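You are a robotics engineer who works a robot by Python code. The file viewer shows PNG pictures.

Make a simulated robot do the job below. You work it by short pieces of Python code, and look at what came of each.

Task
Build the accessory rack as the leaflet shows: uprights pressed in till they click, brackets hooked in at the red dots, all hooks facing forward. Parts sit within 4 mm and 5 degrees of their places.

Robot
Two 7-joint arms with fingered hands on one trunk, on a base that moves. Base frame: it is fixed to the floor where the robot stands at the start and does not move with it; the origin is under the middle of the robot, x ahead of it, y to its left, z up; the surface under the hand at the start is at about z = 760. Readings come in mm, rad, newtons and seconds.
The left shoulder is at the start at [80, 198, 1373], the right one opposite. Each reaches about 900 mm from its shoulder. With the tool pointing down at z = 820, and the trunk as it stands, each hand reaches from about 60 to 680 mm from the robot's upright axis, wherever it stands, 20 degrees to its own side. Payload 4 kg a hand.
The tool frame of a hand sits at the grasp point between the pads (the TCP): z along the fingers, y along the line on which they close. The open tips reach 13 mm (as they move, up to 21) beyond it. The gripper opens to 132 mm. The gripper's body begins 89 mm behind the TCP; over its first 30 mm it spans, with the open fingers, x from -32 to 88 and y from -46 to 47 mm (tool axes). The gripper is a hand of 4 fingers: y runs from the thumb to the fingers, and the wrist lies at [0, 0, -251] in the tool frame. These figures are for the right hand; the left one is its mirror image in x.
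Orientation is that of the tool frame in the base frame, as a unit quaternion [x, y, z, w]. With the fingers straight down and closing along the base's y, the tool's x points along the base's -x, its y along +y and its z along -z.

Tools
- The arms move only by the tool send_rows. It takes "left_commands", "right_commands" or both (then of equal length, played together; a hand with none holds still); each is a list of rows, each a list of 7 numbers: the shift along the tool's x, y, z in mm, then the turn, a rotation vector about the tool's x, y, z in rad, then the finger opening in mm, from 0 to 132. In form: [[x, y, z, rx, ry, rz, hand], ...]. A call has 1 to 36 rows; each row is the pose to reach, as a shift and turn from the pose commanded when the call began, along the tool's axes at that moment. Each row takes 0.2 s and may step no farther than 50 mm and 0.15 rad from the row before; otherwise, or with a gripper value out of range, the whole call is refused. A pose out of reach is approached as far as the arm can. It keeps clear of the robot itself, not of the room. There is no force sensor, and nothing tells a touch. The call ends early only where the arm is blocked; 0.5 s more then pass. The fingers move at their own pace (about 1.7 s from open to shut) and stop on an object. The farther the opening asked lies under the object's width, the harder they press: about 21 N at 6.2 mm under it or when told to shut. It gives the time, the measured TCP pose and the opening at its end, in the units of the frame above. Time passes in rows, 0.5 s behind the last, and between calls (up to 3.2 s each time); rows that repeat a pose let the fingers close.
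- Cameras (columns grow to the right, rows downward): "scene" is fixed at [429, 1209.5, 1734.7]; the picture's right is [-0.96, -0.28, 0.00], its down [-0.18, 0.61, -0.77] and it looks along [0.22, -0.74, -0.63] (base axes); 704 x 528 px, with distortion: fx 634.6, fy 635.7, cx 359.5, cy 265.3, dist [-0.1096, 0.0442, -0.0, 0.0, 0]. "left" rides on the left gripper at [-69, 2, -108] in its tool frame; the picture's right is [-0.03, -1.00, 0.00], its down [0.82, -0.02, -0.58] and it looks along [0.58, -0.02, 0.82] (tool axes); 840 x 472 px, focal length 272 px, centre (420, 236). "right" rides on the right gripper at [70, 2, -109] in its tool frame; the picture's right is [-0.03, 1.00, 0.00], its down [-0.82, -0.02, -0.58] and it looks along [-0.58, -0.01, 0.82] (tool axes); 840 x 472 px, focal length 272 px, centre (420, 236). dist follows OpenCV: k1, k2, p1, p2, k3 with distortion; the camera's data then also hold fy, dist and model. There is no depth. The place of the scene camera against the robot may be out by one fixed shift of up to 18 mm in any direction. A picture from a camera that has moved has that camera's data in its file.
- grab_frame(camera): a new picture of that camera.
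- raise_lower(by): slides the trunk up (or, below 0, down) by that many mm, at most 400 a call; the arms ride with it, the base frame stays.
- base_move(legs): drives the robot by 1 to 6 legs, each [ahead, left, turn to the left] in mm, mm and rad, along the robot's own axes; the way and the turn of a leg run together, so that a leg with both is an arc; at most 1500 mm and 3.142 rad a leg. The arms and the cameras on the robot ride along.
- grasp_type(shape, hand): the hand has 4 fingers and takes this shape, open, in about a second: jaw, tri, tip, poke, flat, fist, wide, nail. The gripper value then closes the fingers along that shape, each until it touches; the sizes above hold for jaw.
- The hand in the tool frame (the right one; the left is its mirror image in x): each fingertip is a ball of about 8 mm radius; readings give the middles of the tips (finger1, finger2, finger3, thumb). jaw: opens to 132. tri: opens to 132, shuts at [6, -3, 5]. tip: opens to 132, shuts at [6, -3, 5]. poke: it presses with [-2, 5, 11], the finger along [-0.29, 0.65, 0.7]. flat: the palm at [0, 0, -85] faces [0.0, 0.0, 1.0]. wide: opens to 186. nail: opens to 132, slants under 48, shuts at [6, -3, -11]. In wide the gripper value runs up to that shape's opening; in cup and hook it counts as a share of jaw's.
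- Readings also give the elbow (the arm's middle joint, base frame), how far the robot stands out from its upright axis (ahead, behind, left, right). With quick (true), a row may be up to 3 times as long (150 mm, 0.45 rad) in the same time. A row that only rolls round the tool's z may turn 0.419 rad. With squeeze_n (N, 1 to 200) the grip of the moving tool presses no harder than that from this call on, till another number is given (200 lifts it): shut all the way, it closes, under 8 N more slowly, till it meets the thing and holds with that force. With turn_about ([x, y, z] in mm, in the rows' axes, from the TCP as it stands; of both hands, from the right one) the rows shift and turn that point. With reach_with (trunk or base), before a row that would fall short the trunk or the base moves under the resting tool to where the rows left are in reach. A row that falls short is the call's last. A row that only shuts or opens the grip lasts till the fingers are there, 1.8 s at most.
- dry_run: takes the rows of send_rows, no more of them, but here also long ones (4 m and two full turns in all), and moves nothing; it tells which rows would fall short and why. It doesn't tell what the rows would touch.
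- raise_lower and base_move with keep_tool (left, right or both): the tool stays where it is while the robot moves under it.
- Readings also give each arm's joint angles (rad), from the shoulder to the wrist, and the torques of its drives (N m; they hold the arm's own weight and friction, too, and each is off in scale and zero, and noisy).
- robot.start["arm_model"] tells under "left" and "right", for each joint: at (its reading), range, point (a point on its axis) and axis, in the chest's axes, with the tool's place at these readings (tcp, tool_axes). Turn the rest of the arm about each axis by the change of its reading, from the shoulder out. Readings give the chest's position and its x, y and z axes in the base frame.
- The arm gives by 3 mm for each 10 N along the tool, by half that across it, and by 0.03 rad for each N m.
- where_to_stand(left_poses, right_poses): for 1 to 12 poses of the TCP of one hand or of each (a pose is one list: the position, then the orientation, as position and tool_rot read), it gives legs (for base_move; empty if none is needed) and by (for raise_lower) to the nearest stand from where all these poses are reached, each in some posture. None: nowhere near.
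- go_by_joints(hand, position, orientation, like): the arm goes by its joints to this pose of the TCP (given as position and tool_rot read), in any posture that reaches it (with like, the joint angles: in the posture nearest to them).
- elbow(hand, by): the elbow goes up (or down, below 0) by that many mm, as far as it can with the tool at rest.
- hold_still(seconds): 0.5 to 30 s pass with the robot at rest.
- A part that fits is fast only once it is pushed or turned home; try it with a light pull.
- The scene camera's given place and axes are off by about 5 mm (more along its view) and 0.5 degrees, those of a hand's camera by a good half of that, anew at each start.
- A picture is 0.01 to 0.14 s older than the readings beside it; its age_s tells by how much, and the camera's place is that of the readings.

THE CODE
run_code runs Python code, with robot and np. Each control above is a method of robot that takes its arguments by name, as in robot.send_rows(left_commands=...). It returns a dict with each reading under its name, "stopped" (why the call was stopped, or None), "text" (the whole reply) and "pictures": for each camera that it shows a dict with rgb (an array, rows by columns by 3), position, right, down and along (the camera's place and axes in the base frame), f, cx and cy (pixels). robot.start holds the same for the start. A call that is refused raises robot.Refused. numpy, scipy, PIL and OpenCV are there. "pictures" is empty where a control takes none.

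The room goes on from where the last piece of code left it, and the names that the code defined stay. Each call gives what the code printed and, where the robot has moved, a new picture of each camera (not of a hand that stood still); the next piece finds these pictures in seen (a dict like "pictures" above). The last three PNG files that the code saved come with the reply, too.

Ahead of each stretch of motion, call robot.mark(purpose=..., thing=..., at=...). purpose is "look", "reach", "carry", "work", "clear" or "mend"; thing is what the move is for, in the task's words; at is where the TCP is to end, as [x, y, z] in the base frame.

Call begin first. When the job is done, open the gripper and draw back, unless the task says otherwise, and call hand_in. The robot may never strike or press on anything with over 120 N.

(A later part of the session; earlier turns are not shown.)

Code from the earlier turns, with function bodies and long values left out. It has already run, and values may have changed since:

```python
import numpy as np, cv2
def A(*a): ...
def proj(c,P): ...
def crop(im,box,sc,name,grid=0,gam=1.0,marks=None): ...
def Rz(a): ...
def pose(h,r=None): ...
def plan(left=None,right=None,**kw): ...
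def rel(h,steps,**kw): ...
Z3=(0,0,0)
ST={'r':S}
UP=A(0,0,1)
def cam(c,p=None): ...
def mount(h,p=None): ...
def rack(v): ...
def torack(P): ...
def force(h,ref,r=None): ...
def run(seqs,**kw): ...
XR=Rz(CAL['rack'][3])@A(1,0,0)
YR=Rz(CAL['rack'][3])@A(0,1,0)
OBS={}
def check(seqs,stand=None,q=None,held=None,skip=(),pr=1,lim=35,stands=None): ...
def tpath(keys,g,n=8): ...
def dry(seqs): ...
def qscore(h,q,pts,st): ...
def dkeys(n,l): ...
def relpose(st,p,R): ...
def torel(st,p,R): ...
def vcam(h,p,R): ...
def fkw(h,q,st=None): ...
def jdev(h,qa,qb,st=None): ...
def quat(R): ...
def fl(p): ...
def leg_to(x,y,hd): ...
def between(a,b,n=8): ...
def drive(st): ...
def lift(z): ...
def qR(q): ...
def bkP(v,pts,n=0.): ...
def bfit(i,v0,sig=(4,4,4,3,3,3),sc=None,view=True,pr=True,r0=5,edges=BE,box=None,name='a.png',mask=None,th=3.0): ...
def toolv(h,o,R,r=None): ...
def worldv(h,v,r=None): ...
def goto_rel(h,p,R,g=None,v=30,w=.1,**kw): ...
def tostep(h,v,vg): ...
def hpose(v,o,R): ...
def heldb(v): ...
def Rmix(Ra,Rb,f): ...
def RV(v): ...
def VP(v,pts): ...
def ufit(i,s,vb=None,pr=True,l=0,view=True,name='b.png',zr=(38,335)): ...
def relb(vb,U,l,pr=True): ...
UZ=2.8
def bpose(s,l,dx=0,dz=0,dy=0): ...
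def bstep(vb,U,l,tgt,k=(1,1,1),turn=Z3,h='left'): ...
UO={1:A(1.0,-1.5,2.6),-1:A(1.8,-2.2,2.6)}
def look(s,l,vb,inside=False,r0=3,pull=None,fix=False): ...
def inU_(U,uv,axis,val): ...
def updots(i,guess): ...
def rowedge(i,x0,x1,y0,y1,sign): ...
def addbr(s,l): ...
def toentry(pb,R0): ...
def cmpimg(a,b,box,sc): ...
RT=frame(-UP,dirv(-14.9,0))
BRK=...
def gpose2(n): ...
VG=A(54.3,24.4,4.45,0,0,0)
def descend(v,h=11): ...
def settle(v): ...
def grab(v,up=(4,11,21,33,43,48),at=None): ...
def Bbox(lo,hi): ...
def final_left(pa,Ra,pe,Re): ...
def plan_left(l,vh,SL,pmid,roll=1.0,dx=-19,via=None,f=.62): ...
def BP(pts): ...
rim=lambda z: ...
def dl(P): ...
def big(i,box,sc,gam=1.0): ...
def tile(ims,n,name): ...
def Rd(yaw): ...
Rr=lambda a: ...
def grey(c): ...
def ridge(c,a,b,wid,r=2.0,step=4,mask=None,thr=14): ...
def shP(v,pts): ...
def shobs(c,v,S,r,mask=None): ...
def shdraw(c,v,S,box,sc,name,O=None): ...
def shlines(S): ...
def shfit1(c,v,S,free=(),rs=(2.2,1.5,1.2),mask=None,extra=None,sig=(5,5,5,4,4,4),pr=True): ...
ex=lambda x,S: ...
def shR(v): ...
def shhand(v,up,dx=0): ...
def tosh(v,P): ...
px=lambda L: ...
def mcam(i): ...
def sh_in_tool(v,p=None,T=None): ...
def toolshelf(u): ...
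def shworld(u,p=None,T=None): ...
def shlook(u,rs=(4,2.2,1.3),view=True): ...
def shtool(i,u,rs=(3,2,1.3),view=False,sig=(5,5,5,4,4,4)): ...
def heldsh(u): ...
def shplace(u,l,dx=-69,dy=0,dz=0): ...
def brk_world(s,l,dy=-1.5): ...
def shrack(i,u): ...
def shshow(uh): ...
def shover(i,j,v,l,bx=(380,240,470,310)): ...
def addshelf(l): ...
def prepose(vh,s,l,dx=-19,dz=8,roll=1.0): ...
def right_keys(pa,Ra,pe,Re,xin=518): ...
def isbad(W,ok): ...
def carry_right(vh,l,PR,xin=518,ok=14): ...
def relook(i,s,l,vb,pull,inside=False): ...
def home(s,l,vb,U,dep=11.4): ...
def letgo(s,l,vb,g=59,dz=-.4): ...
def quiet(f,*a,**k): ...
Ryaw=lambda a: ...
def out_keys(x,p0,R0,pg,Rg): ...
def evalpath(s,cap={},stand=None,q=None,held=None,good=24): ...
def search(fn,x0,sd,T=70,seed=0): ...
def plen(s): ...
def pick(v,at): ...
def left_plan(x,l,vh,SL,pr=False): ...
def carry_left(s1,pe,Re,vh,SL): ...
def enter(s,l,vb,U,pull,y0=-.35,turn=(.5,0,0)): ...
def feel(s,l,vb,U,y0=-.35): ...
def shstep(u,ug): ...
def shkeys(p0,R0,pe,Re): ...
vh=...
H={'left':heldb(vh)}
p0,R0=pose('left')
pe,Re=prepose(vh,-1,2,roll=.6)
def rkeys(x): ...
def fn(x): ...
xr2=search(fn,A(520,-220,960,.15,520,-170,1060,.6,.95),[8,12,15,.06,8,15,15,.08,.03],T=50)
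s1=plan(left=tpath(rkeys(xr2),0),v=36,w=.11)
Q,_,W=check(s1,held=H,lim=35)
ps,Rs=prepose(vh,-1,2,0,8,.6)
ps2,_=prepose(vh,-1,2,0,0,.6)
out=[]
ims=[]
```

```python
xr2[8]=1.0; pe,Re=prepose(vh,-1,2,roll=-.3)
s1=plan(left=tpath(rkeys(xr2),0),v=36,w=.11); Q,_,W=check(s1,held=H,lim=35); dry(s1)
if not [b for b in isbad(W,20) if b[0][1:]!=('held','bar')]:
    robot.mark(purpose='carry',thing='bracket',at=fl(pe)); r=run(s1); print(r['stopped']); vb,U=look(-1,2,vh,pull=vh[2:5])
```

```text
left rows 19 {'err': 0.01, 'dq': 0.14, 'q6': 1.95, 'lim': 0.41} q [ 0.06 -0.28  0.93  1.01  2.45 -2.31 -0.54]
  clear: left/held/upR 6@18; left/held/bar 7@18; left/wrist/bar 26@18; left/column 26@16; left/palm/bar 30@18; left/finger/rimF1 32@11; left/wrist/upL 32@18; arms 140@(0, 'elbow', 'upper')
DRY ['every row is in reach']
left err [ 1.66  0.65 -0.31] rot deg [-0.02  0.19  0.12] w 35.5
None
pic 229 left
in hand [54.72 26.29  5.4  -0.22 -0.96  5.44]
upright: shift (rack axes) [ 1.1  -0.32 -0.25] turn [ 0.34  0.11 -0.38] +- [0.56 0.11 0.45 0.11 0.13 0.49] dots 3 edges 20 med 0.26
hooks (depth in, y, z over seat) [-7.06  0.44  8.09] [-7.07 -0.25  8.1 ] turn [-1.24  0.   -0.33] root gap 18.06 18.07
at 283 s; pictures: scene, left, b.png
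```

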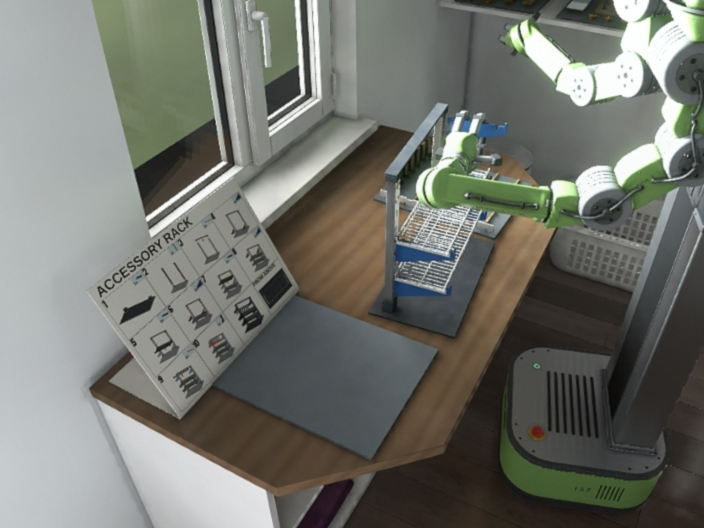

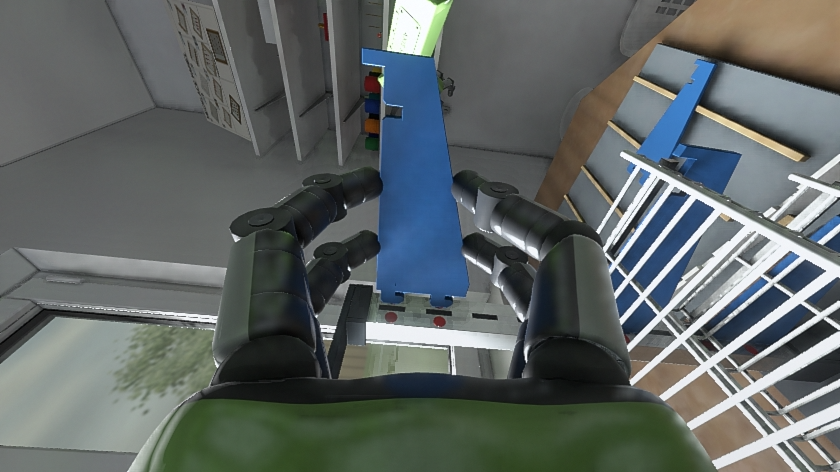

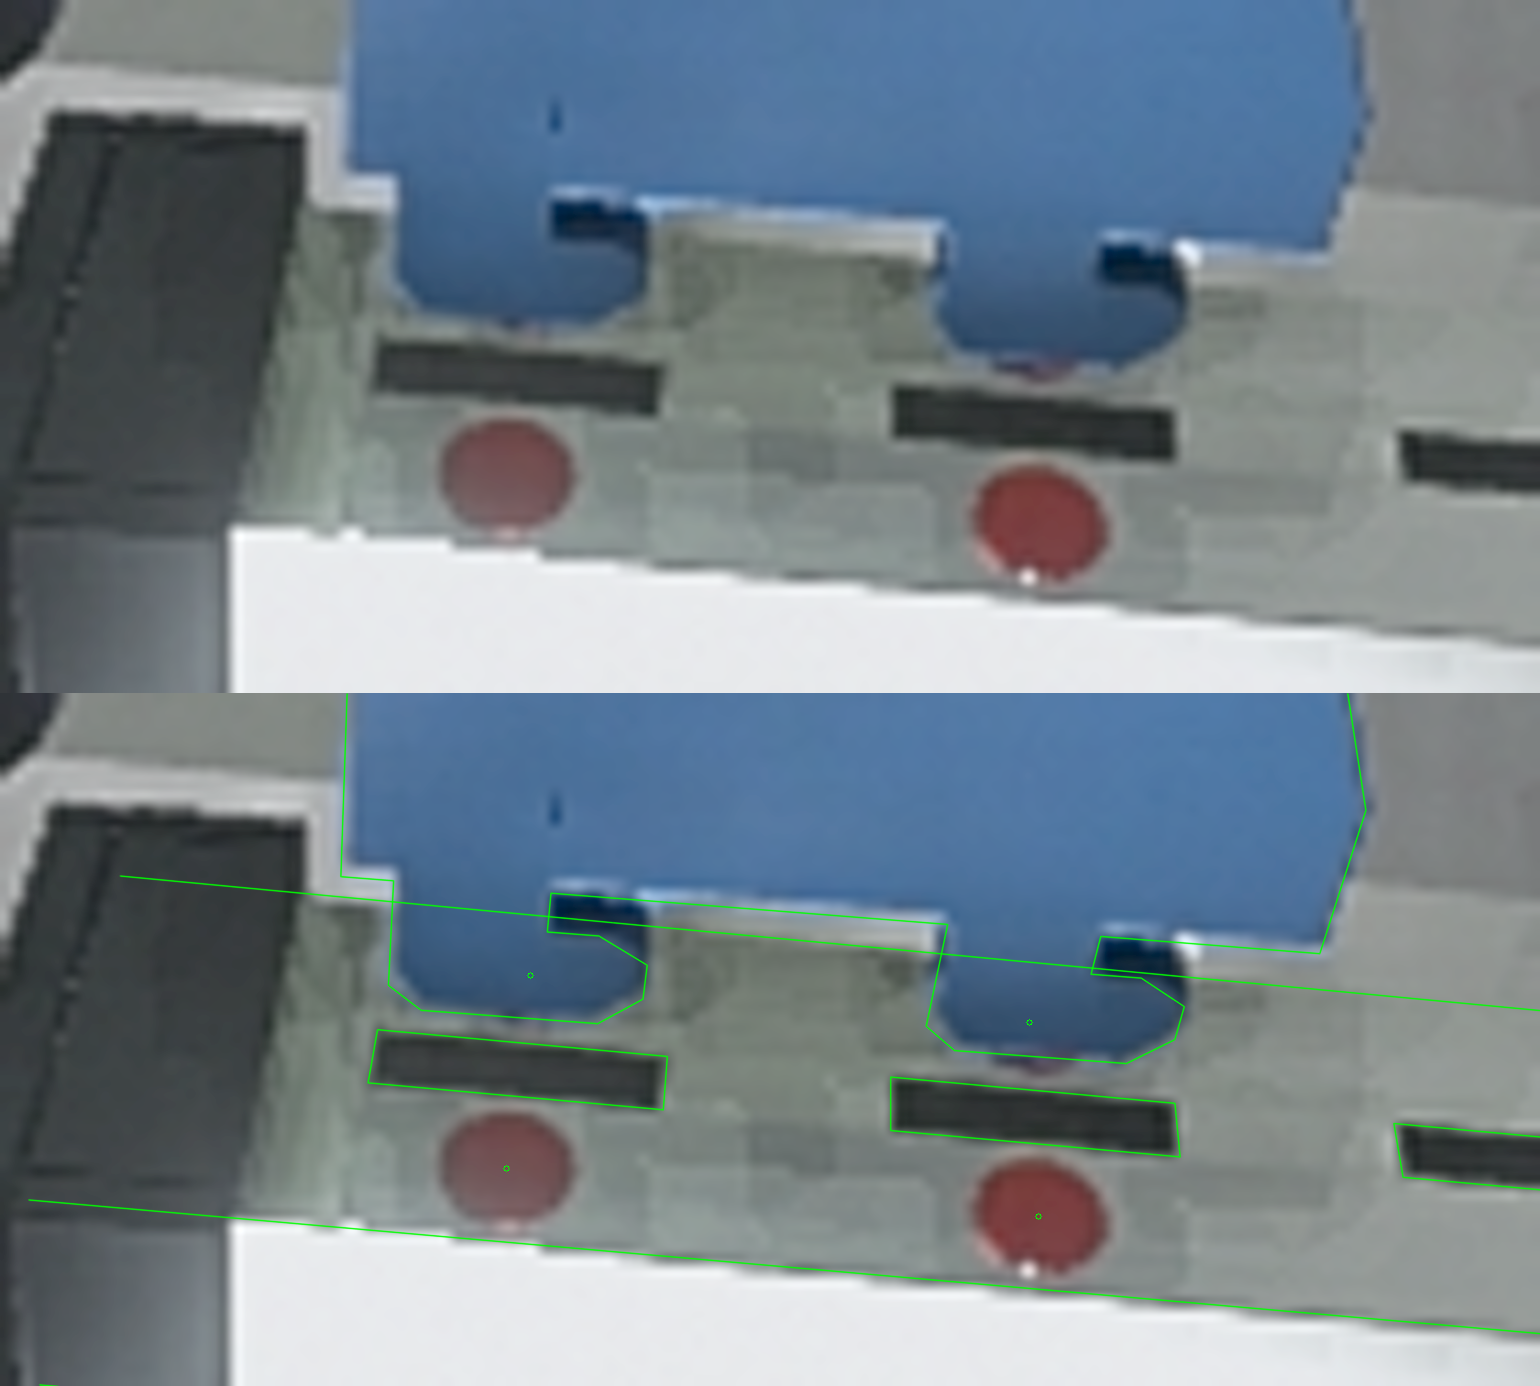

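```python
vb,U,ok=enter(-1,2,vb,U,A(4.85,0.1,-.4),turn=(-.4,0,-.2))
```

```text
[ 5.13 -1.31 -0.22] [ 0.83 -0.11  0.13]
left p [ 554.3  -73.2 1080.1] err [-0.37 -0.25 -1.79] rot deg [-0.14  0.09 -0.03] w 35.7
pic 230 left
in hand [54.73 26.12  5.16 -0.34 -0.5   5.38]
upright: shift (rack axes) [ 0.18 -0.33 -2.28] turn [ 0.47  0.35 -0.25] +- [0.6  0.1  0.48 0.11 0.14 0.46] dots 3 edges 18 med 0.3
hooks (depth in, y, z over seat) [-2.91 -1.16  8.27] [-2.74 -1.57  8.28] turn [-0.73 -0.29 -0.02] root gap 13.96 13.670000000000002
NOT LINED UP
at 284 s; pictures: scene, left, b.png
```

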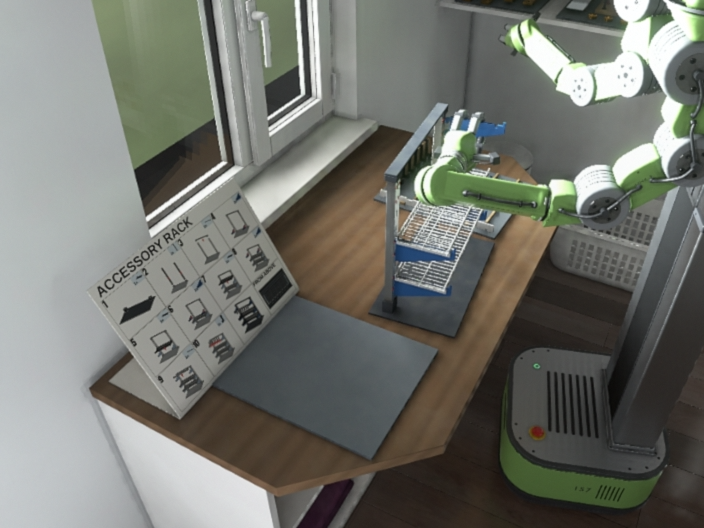

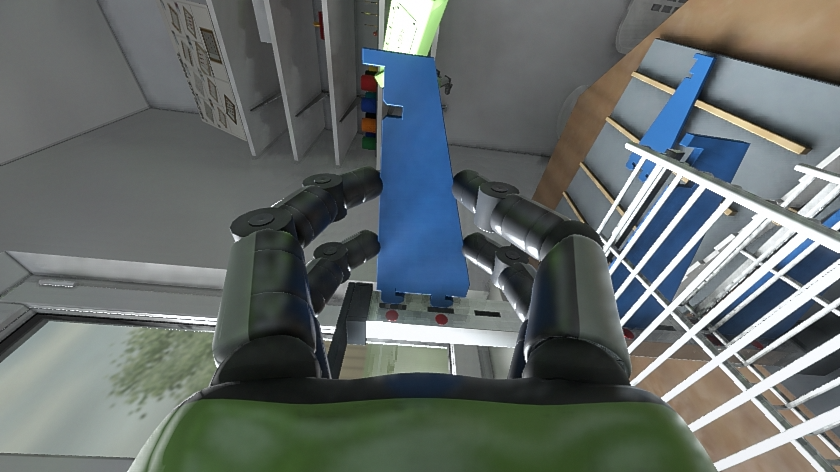

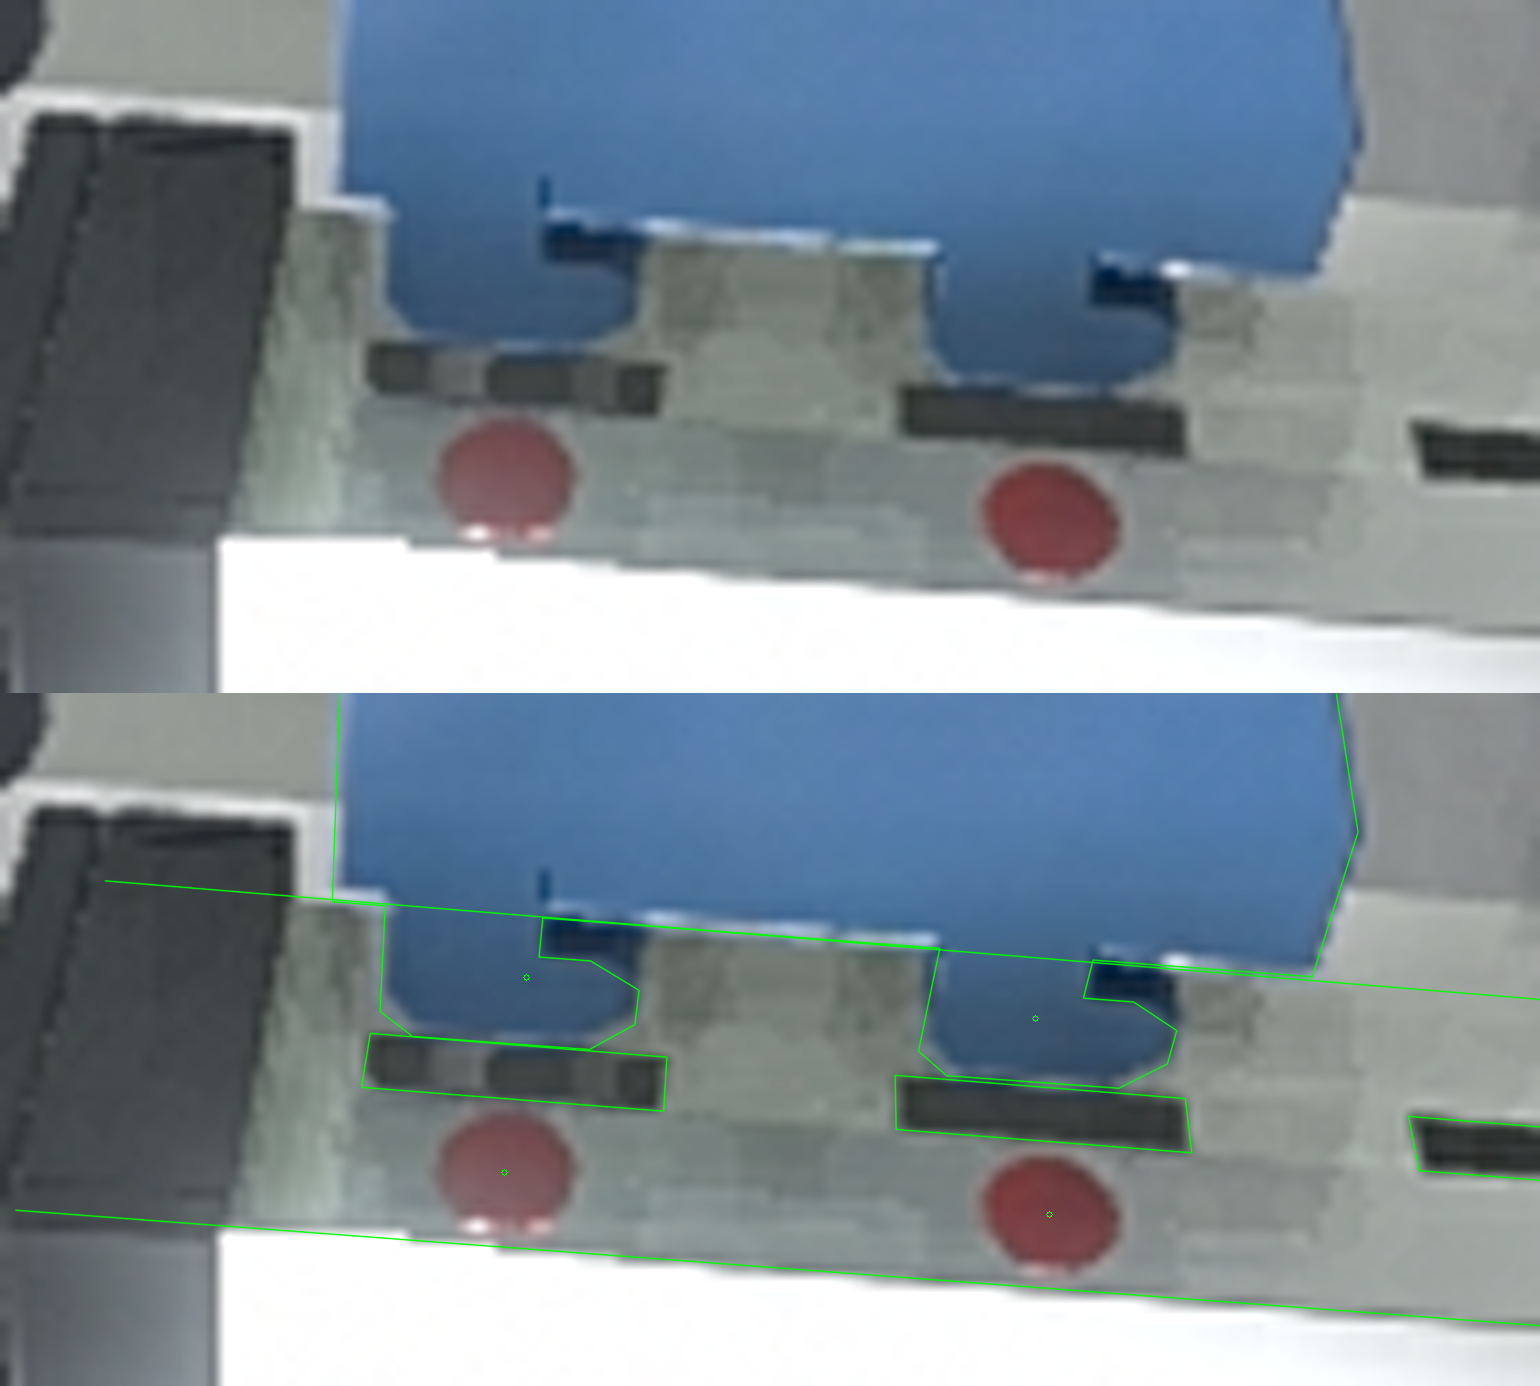

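```python
d,w=bstep(vb,U,2,(-1.3,-.3,7.8),turn=Z3,k=Z3); print(d)
rel('left',[(d,Z3,0)])
vb,U=look(-1,2,vb,pull=A(4.85,0.1,-.4)); o=relb(vb,U,2,False)[0].mean(0)
if abs(o[1]+.35)<.6 and abs(o[2]-7.7)<1.2: vb,U,ok=feel(-1,2,vb,U)
```

```text
[ 1.64  0.88 -0.48]
left p [ 554.8  -74.2 1080.7] err [-1.51 -2.13 -0.72] rot deg [-0.14  0.09 -0.03] w 35.7
pic 231 left
in hand [54.74 26.14  5.12 -0.4  -0.48  5.4 ]
upright: shift (rack axes) [-1.41 -1.47 -0.9 ] turn [ 0.07 -0.17 -0.31] +- [0.58 0.11 0.48 0.13 0.15 0.49] dots 3 edges 16 med 0.34
hooks (depth in, y, z over seat) [-0.54 -1.03  7.61] [-0.65 -1.25  7.61] turn [-0.4   0.21  0.05] root gap 11.5 11.7
at 284 s; pictures: scene, b.png
```

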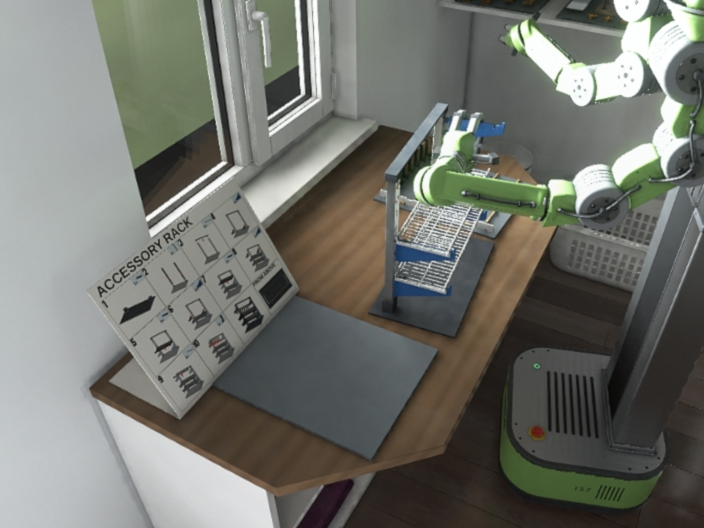

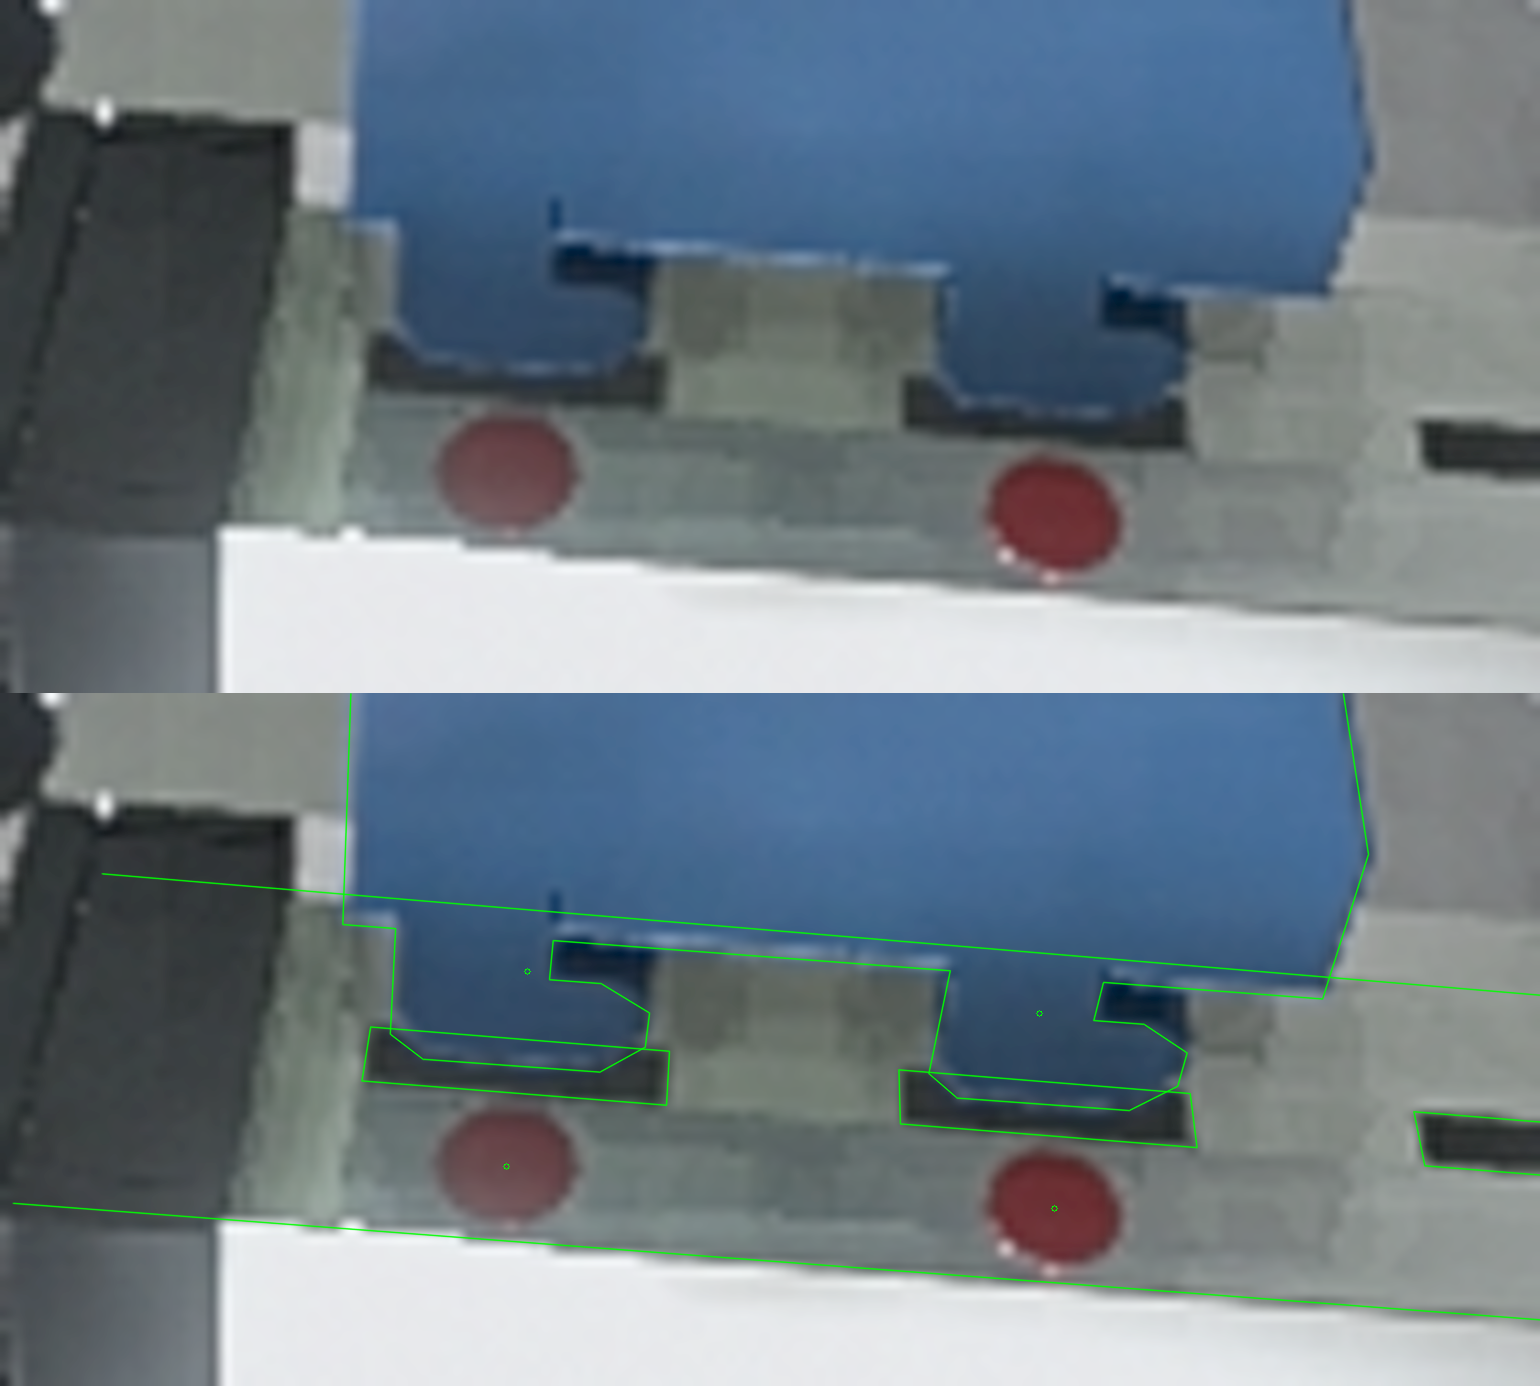

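```python
d,w=bstep(vb,U,2,(2.0,-.3,7.7),turn=Z3,k=Z3); print(d); dx=XR*(d@XR)
robot.mark(purpose='work',thing='bracket',at=fl(pose('left')[0]+d+9*XR-7.5*UP)); ref=ST['r']
rel('left',[(d-dx,Z3,0),(d-.6*dx,Z3,0),(d,Z3,0)]); print(force('left',ref))
vb,U=look(-1,2,vb,inside=True)
```

```text
[2.68 0.52 0.1 ]
left p [ 557.4  -71.5 1080.7] err [-1.59  0.05 -0.81] rot deg [-0.14  0.09 -0.03] w 35.7
[ 1.2 -0.6  0.   0.  -0.  -0.2]
pic 232 left
in hand [54.74 26.13  5.1  -0.4  -0.51  5.4 ]
upright: shift (rack axes) [-0.89  0.15 -0.96] turn [ 0.19  0.12 -0.67] +- [0.54 0.1  0.47 0.11 0.13 0.62] dots 3 edges 17 med 0.32
hooks (depth in, y, z over seat) [1.13 0.34 7.62] [1.17 0.05 7.62] turn [-0.51 -0.08  0.38] root gap 9.89 9.8
at 285 s; pictures: scene, b.png
```

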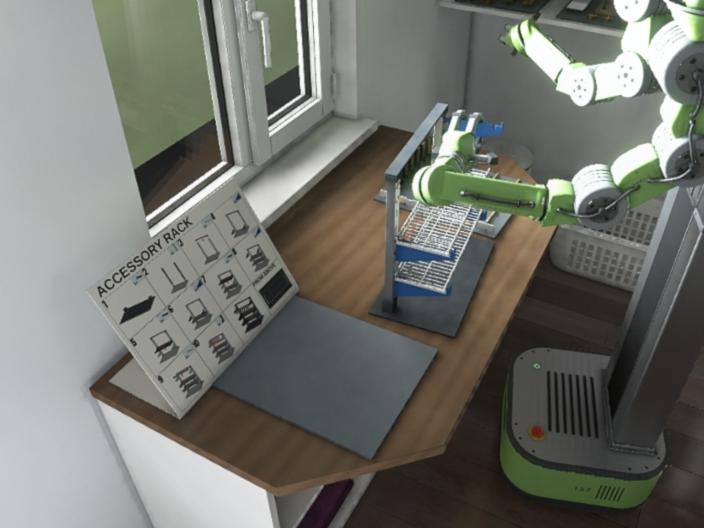

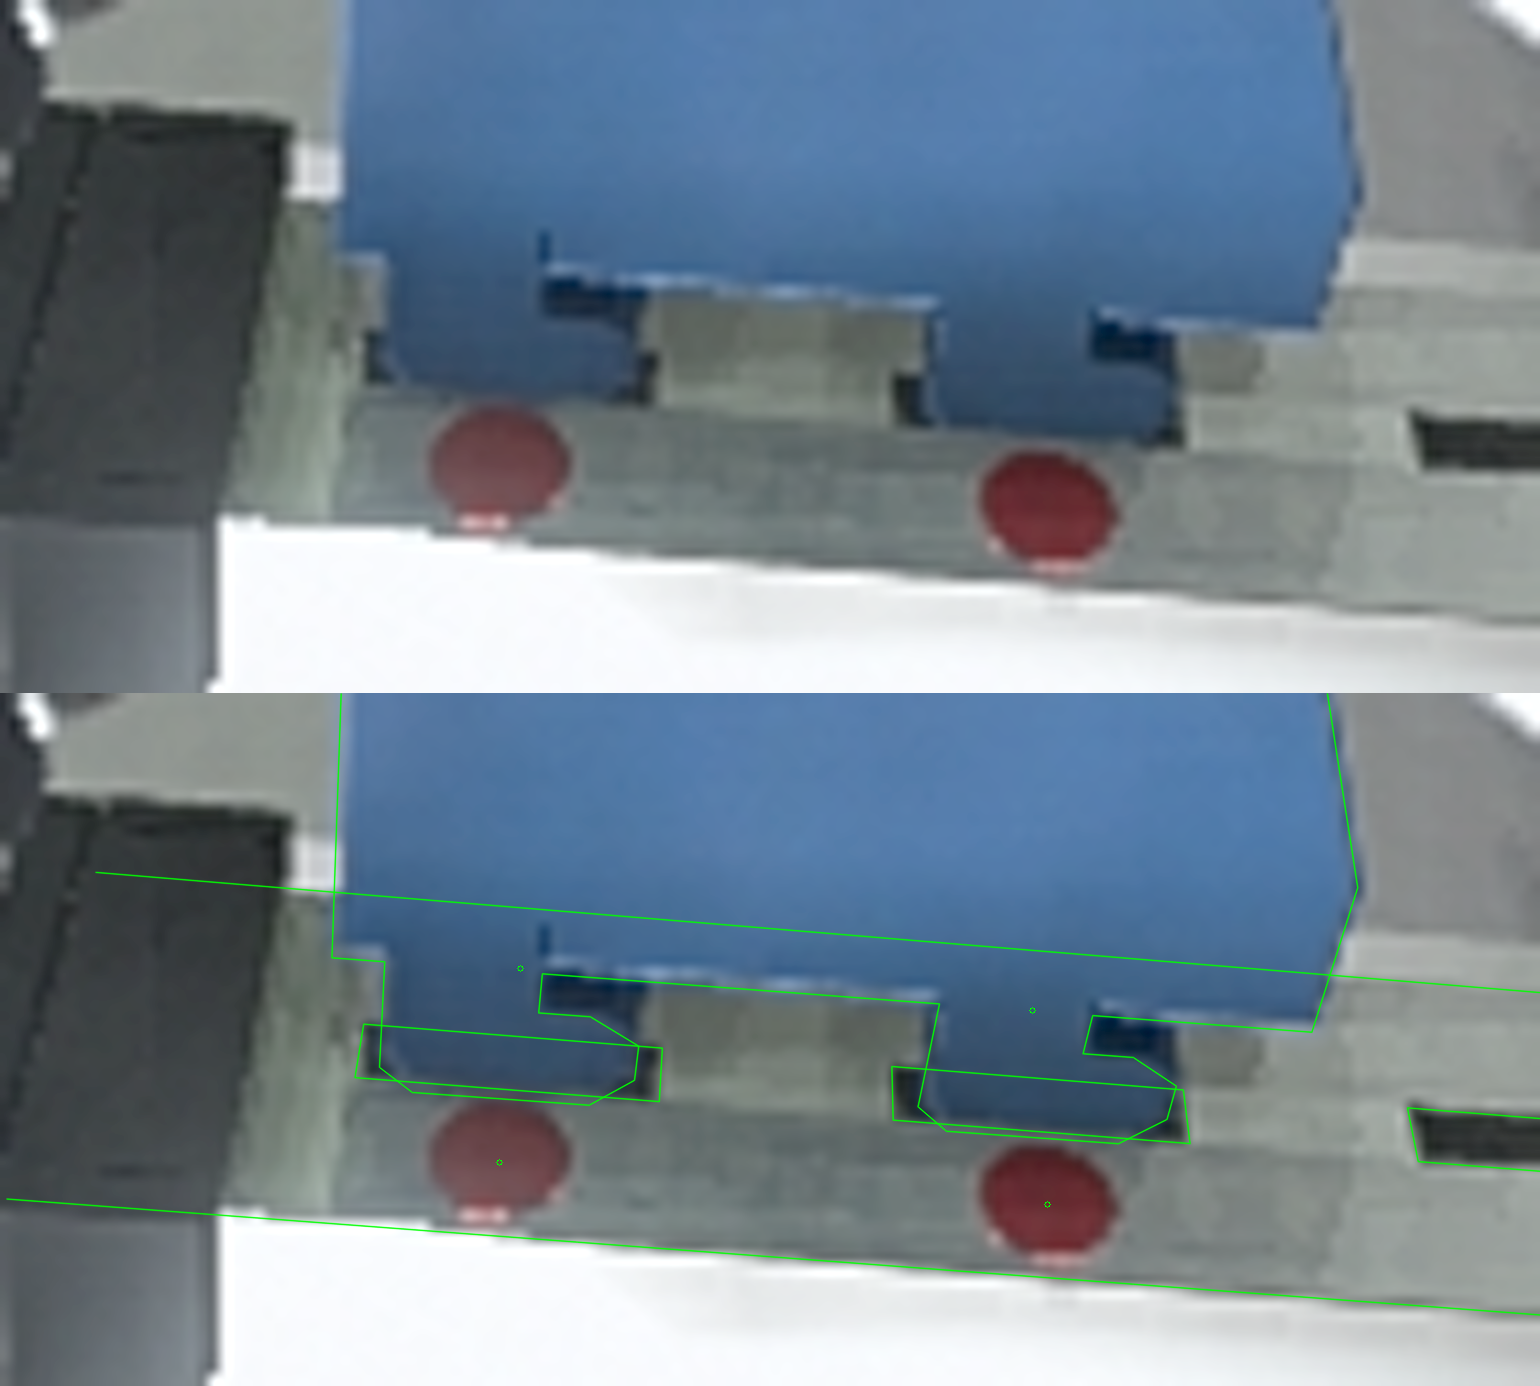

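```python
d=3*XR-.25*YR; rel('left',[(d,Z3,0)]); print(force('left',ref))
vb,U=look(-1,2,vb,inside=True); o=relb(vb,U,2,False)[0].mean(0)
if o[0]>3.2 and abs(vb[0]-54.74)<.4: vb,U,ok=home(-1,2,vb,U,dep=11.1)
```

```text
left p [ 560.8  -74.  1080.2] err [-1.14 -1.85 -1.31] rot deg [-0.14  0.09 -0.03] w 35.7
[ 0.2  1.5  0.4  0.  -0.  -0.1]
pic 233 left
in hand [54.76 26.07  5.08 -0.36 -0.46  5.4 ]
upright: shift (rack axes) [ 0.37 -1.63 -1.15] turn [ 0.5   0.35 -0.47] +- [0.54 0.1  0.47 0.11 0.13 0.53] dots 3 edges 20 med 0.3
hooks (depth in, y, z over seat) [3.48 0.2  7.23] [ 3.65 -0.24  7.23] turn [-0.78 -0.31  0.23] root gap 7.579999999999998 7.27
[ 7.48 -0.87  0.32]
left p [ 567.5  -74.1 1080.9] err [-1.92 -1.08 -0.94] rot deg [-0.14  0.09 -0.03] w 35.7
[ 0.6 -0.1 -0.   0.1 -0.  -0.1]
pic 234 left
in hand [54.73 26.17  5.09 -0.38 -0.49  5.44]
upright: shift (rack axes) [-0.15 -1.21 -1.3 ] turn [ 0.45  0.33 -0.08] +- [0.81 0.16 0.66 0.15 0.19 0.45] dots 3 edges 11 med 0.35
hooks (depth in, y, z over seat) [10.66  0.46  8.23] [10.84  0.04  8.23] turn [-0.75 -0.33 -0.19] root gap 0.40000000000000036 0.07000000000000028
[ 0.6  -0.07 -8.13]
left p [ 568.9  -73.4 1072.9] err [-1.12 -0.31 -0.81] rot deg [-0.23  0.01 -0.12] w 35.7
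[ 3.5 -1.7 -1.2 -0.  -0.1 -0.3]
pic 235 left
in hand [54.42 26.38  5.1  -0.38 -0.47  5.59]
upright: shift (rack axes) [-0.4  -0.   -1.04] turn [-0.23 -0.33 -1.03] +- [0.63 0.16 0.56 0.15 0.17 0.66] dots 1 edges 13 med 0.26
hooks (depth in, y, z over seat) [12.08 -0.09  0.31] [12.02 -0.17  0.31] turn [-0.15  0.1   0.7 ] root gap -1.0999999999999996 -0.9900000000000002
at 287 s; pictures: scene, left, b.png
```

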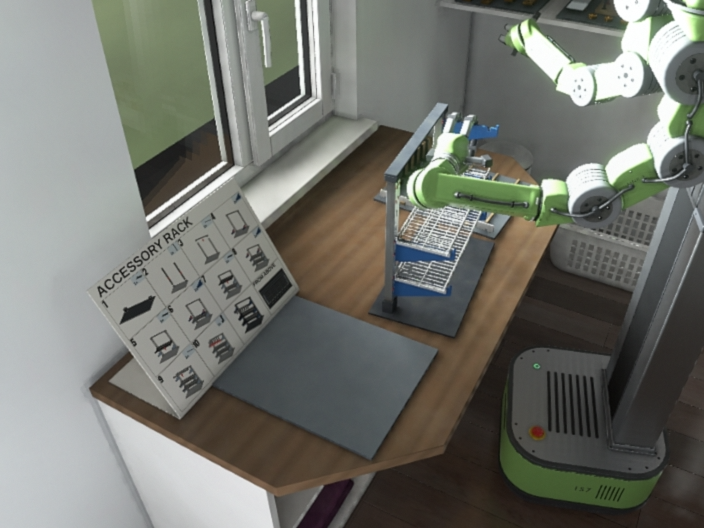

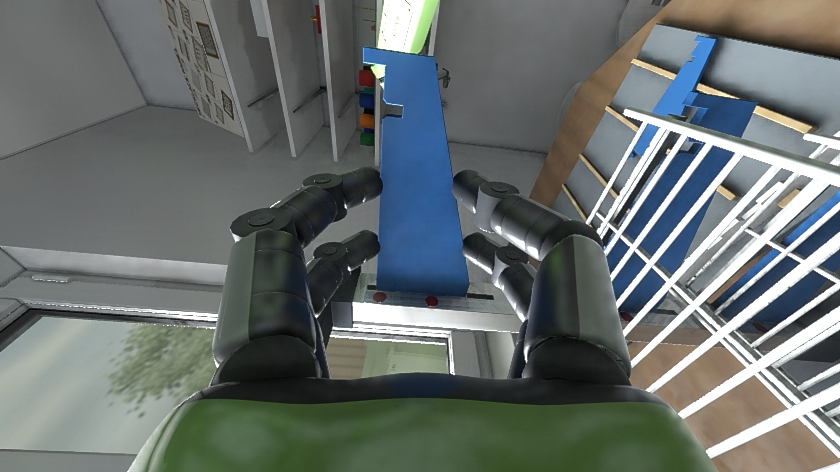

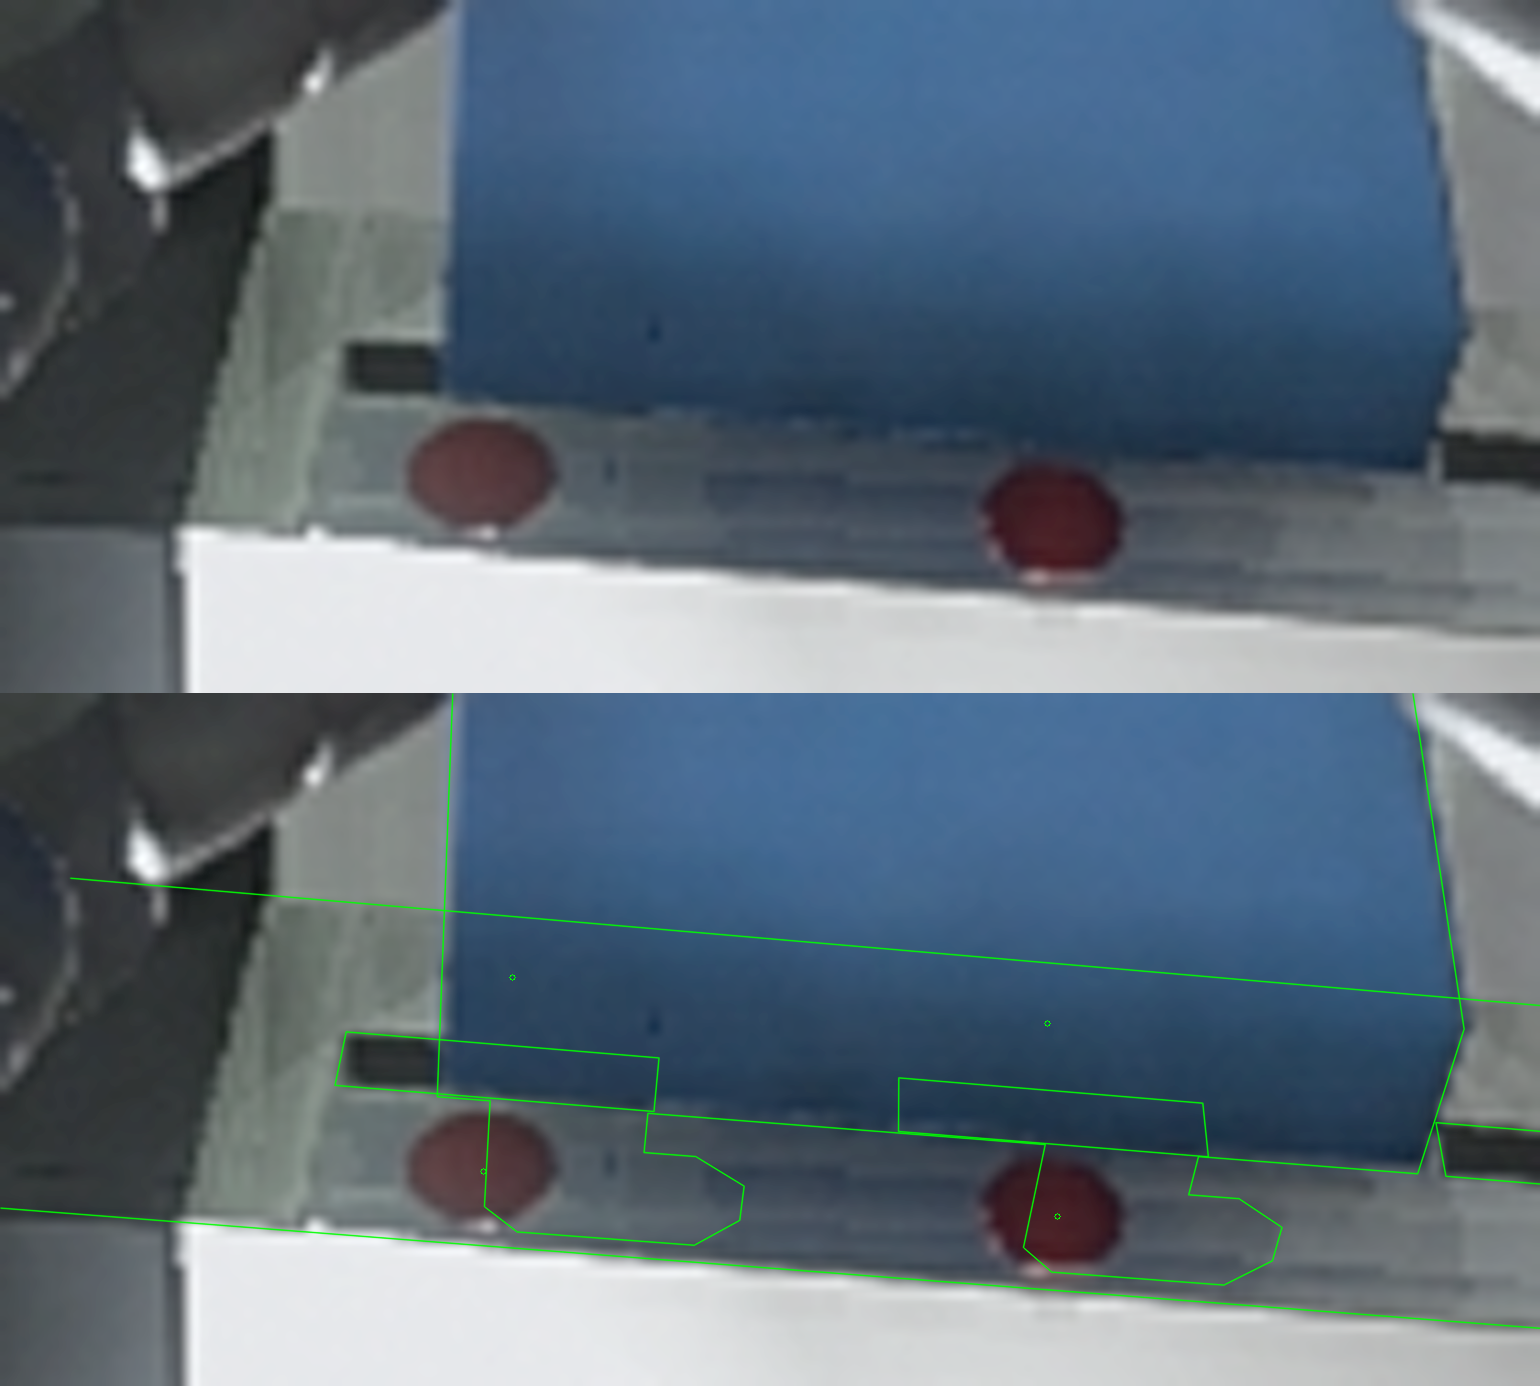

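```python
letgo(-1,2,vb,dz=-.2)
p0,R0=pose('left'); pg,Rg=hpose(VG,BRK['n1'],RT)
def out_keys2(x):
    k=[(p0,R0),(p0+17*YR-11*XR+0*UP,Rz(2)@R0)]
    k.append((p0+A(x[0],x[1],x[2]),Rmix(R0,Rg,x[3])))
    k.append((A(x[4],p0[1]+x[5],p0[2]+x[6]),Rmix(R0,Rg,x[7])))
    k.append((A(x[8],-200,p0[2]+x[9]),Rmix(R0,Rg,x[10])))
    k.append((pg+42*UP,Rg)); return k
def fn(x):
    s1=plan(left=tpath(out_keys2(x),58),v=38,w=.13); c,info,W=evalpath(s1,cap={'upL':16,'br-12':20,'bar':20}); i=info['left']
    return c+i['err']*30+max(0,i['dq']-.22)*600+plen(s1['left'])*.15
x0=A(-40,18,50,.33,522,-5,73,.55,520,15,.88); print(fn(x0),fn(A(-70,30,5,.2,450,0,10,.45,455,-60,.8)))
xo2=search(fn,x0,[10,10,10,.06,10,15,10,.08,10,15,.06],T=75)
s1=plan(left=tpath(out_keys2(xo2),58),v=38,w=.13); Q,_,W=check(s1,lim=30); dry(s1)
for s in s1['left']: print(np.round(s[0]),round(np.degrees(np.arccos(-s[1][2,2]))))
```

```text
left p [ 571.   -74.4 1071.8] err [ 0.98 -1.31 -1.71] rot deg [-0.14  0.01  0.05] w 58.7
pic 236 left
in hand [52.69 26.9   5.1  -0.41 -0.55  6.29]
upright: shift (rack axes) [ 1.29 -1.08 -1.4 ] turn [ 0.07 -0.07 -0.74] +- [0.48 0.13 0.44 0.11 0.12 0.59] dots 2 edges 13 med 0.25
hooks (depth in, y, z over seat) [11.01  0.4   0.4 ] [11.5   0.19  0.4 ] turn [-0.39 -0.86  0.49] root gap 0.14000000000000057 -0.7200000000000006
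994.1526841970441 922.6395895427988
tries 159 cost 81.6 [-18.88, 3.8, 62.38, 0.32, 552.43, -24.47, 99.28, 0.44, 530.71, -27.5, 0.83]
left rows 20 {'err': 0.07, 'dq': 0.18, 'q6': 1.93, 'lim': 0.03} q [-1.03  0.52  0.16  0.9   0.63 -1.93 -0.27]
  clear: left/finger/br-12 8@0; left/palm/bar 25@0; left/finger/bar 27@0; left/wrist/upL 27@0; left/wrist/bar 28@0; left/column 31@2; arms 93@(19, 'forearm', 'elbow')
DRY ['every row is in reach']
[ 561.  -55. 1072.] 90
[ 554.  -46. 1085.] 83
[ 551.  -48. 1098.] 76
[ 551.  -57. 1114.] 70
[ 552.  -69. 1132.] 63
[ 552.  -85. 1153.] 56
[ 552. -103. 1168.] 48
[ 549. -122. 1167.] 41
[ 546. -141. 1150.] 34
[ 542. -160. 1123.] 27
[ 537. -177. 1091.] 22
[ 533. -193. 1059.] 17
[ 528. -209. 1026.] 13
[ 524. -224.  993.] 10
[ 519. -239.  960.] 8
[ 515. -254.  927.] 6
[ 511. -269.  894.] 4
[ 506. -283.  863.] 2
[ 503. -295.  836.] 1
[ 501. -300.  824.] 0
at 289 s; pictures: scene, left, b.png
```

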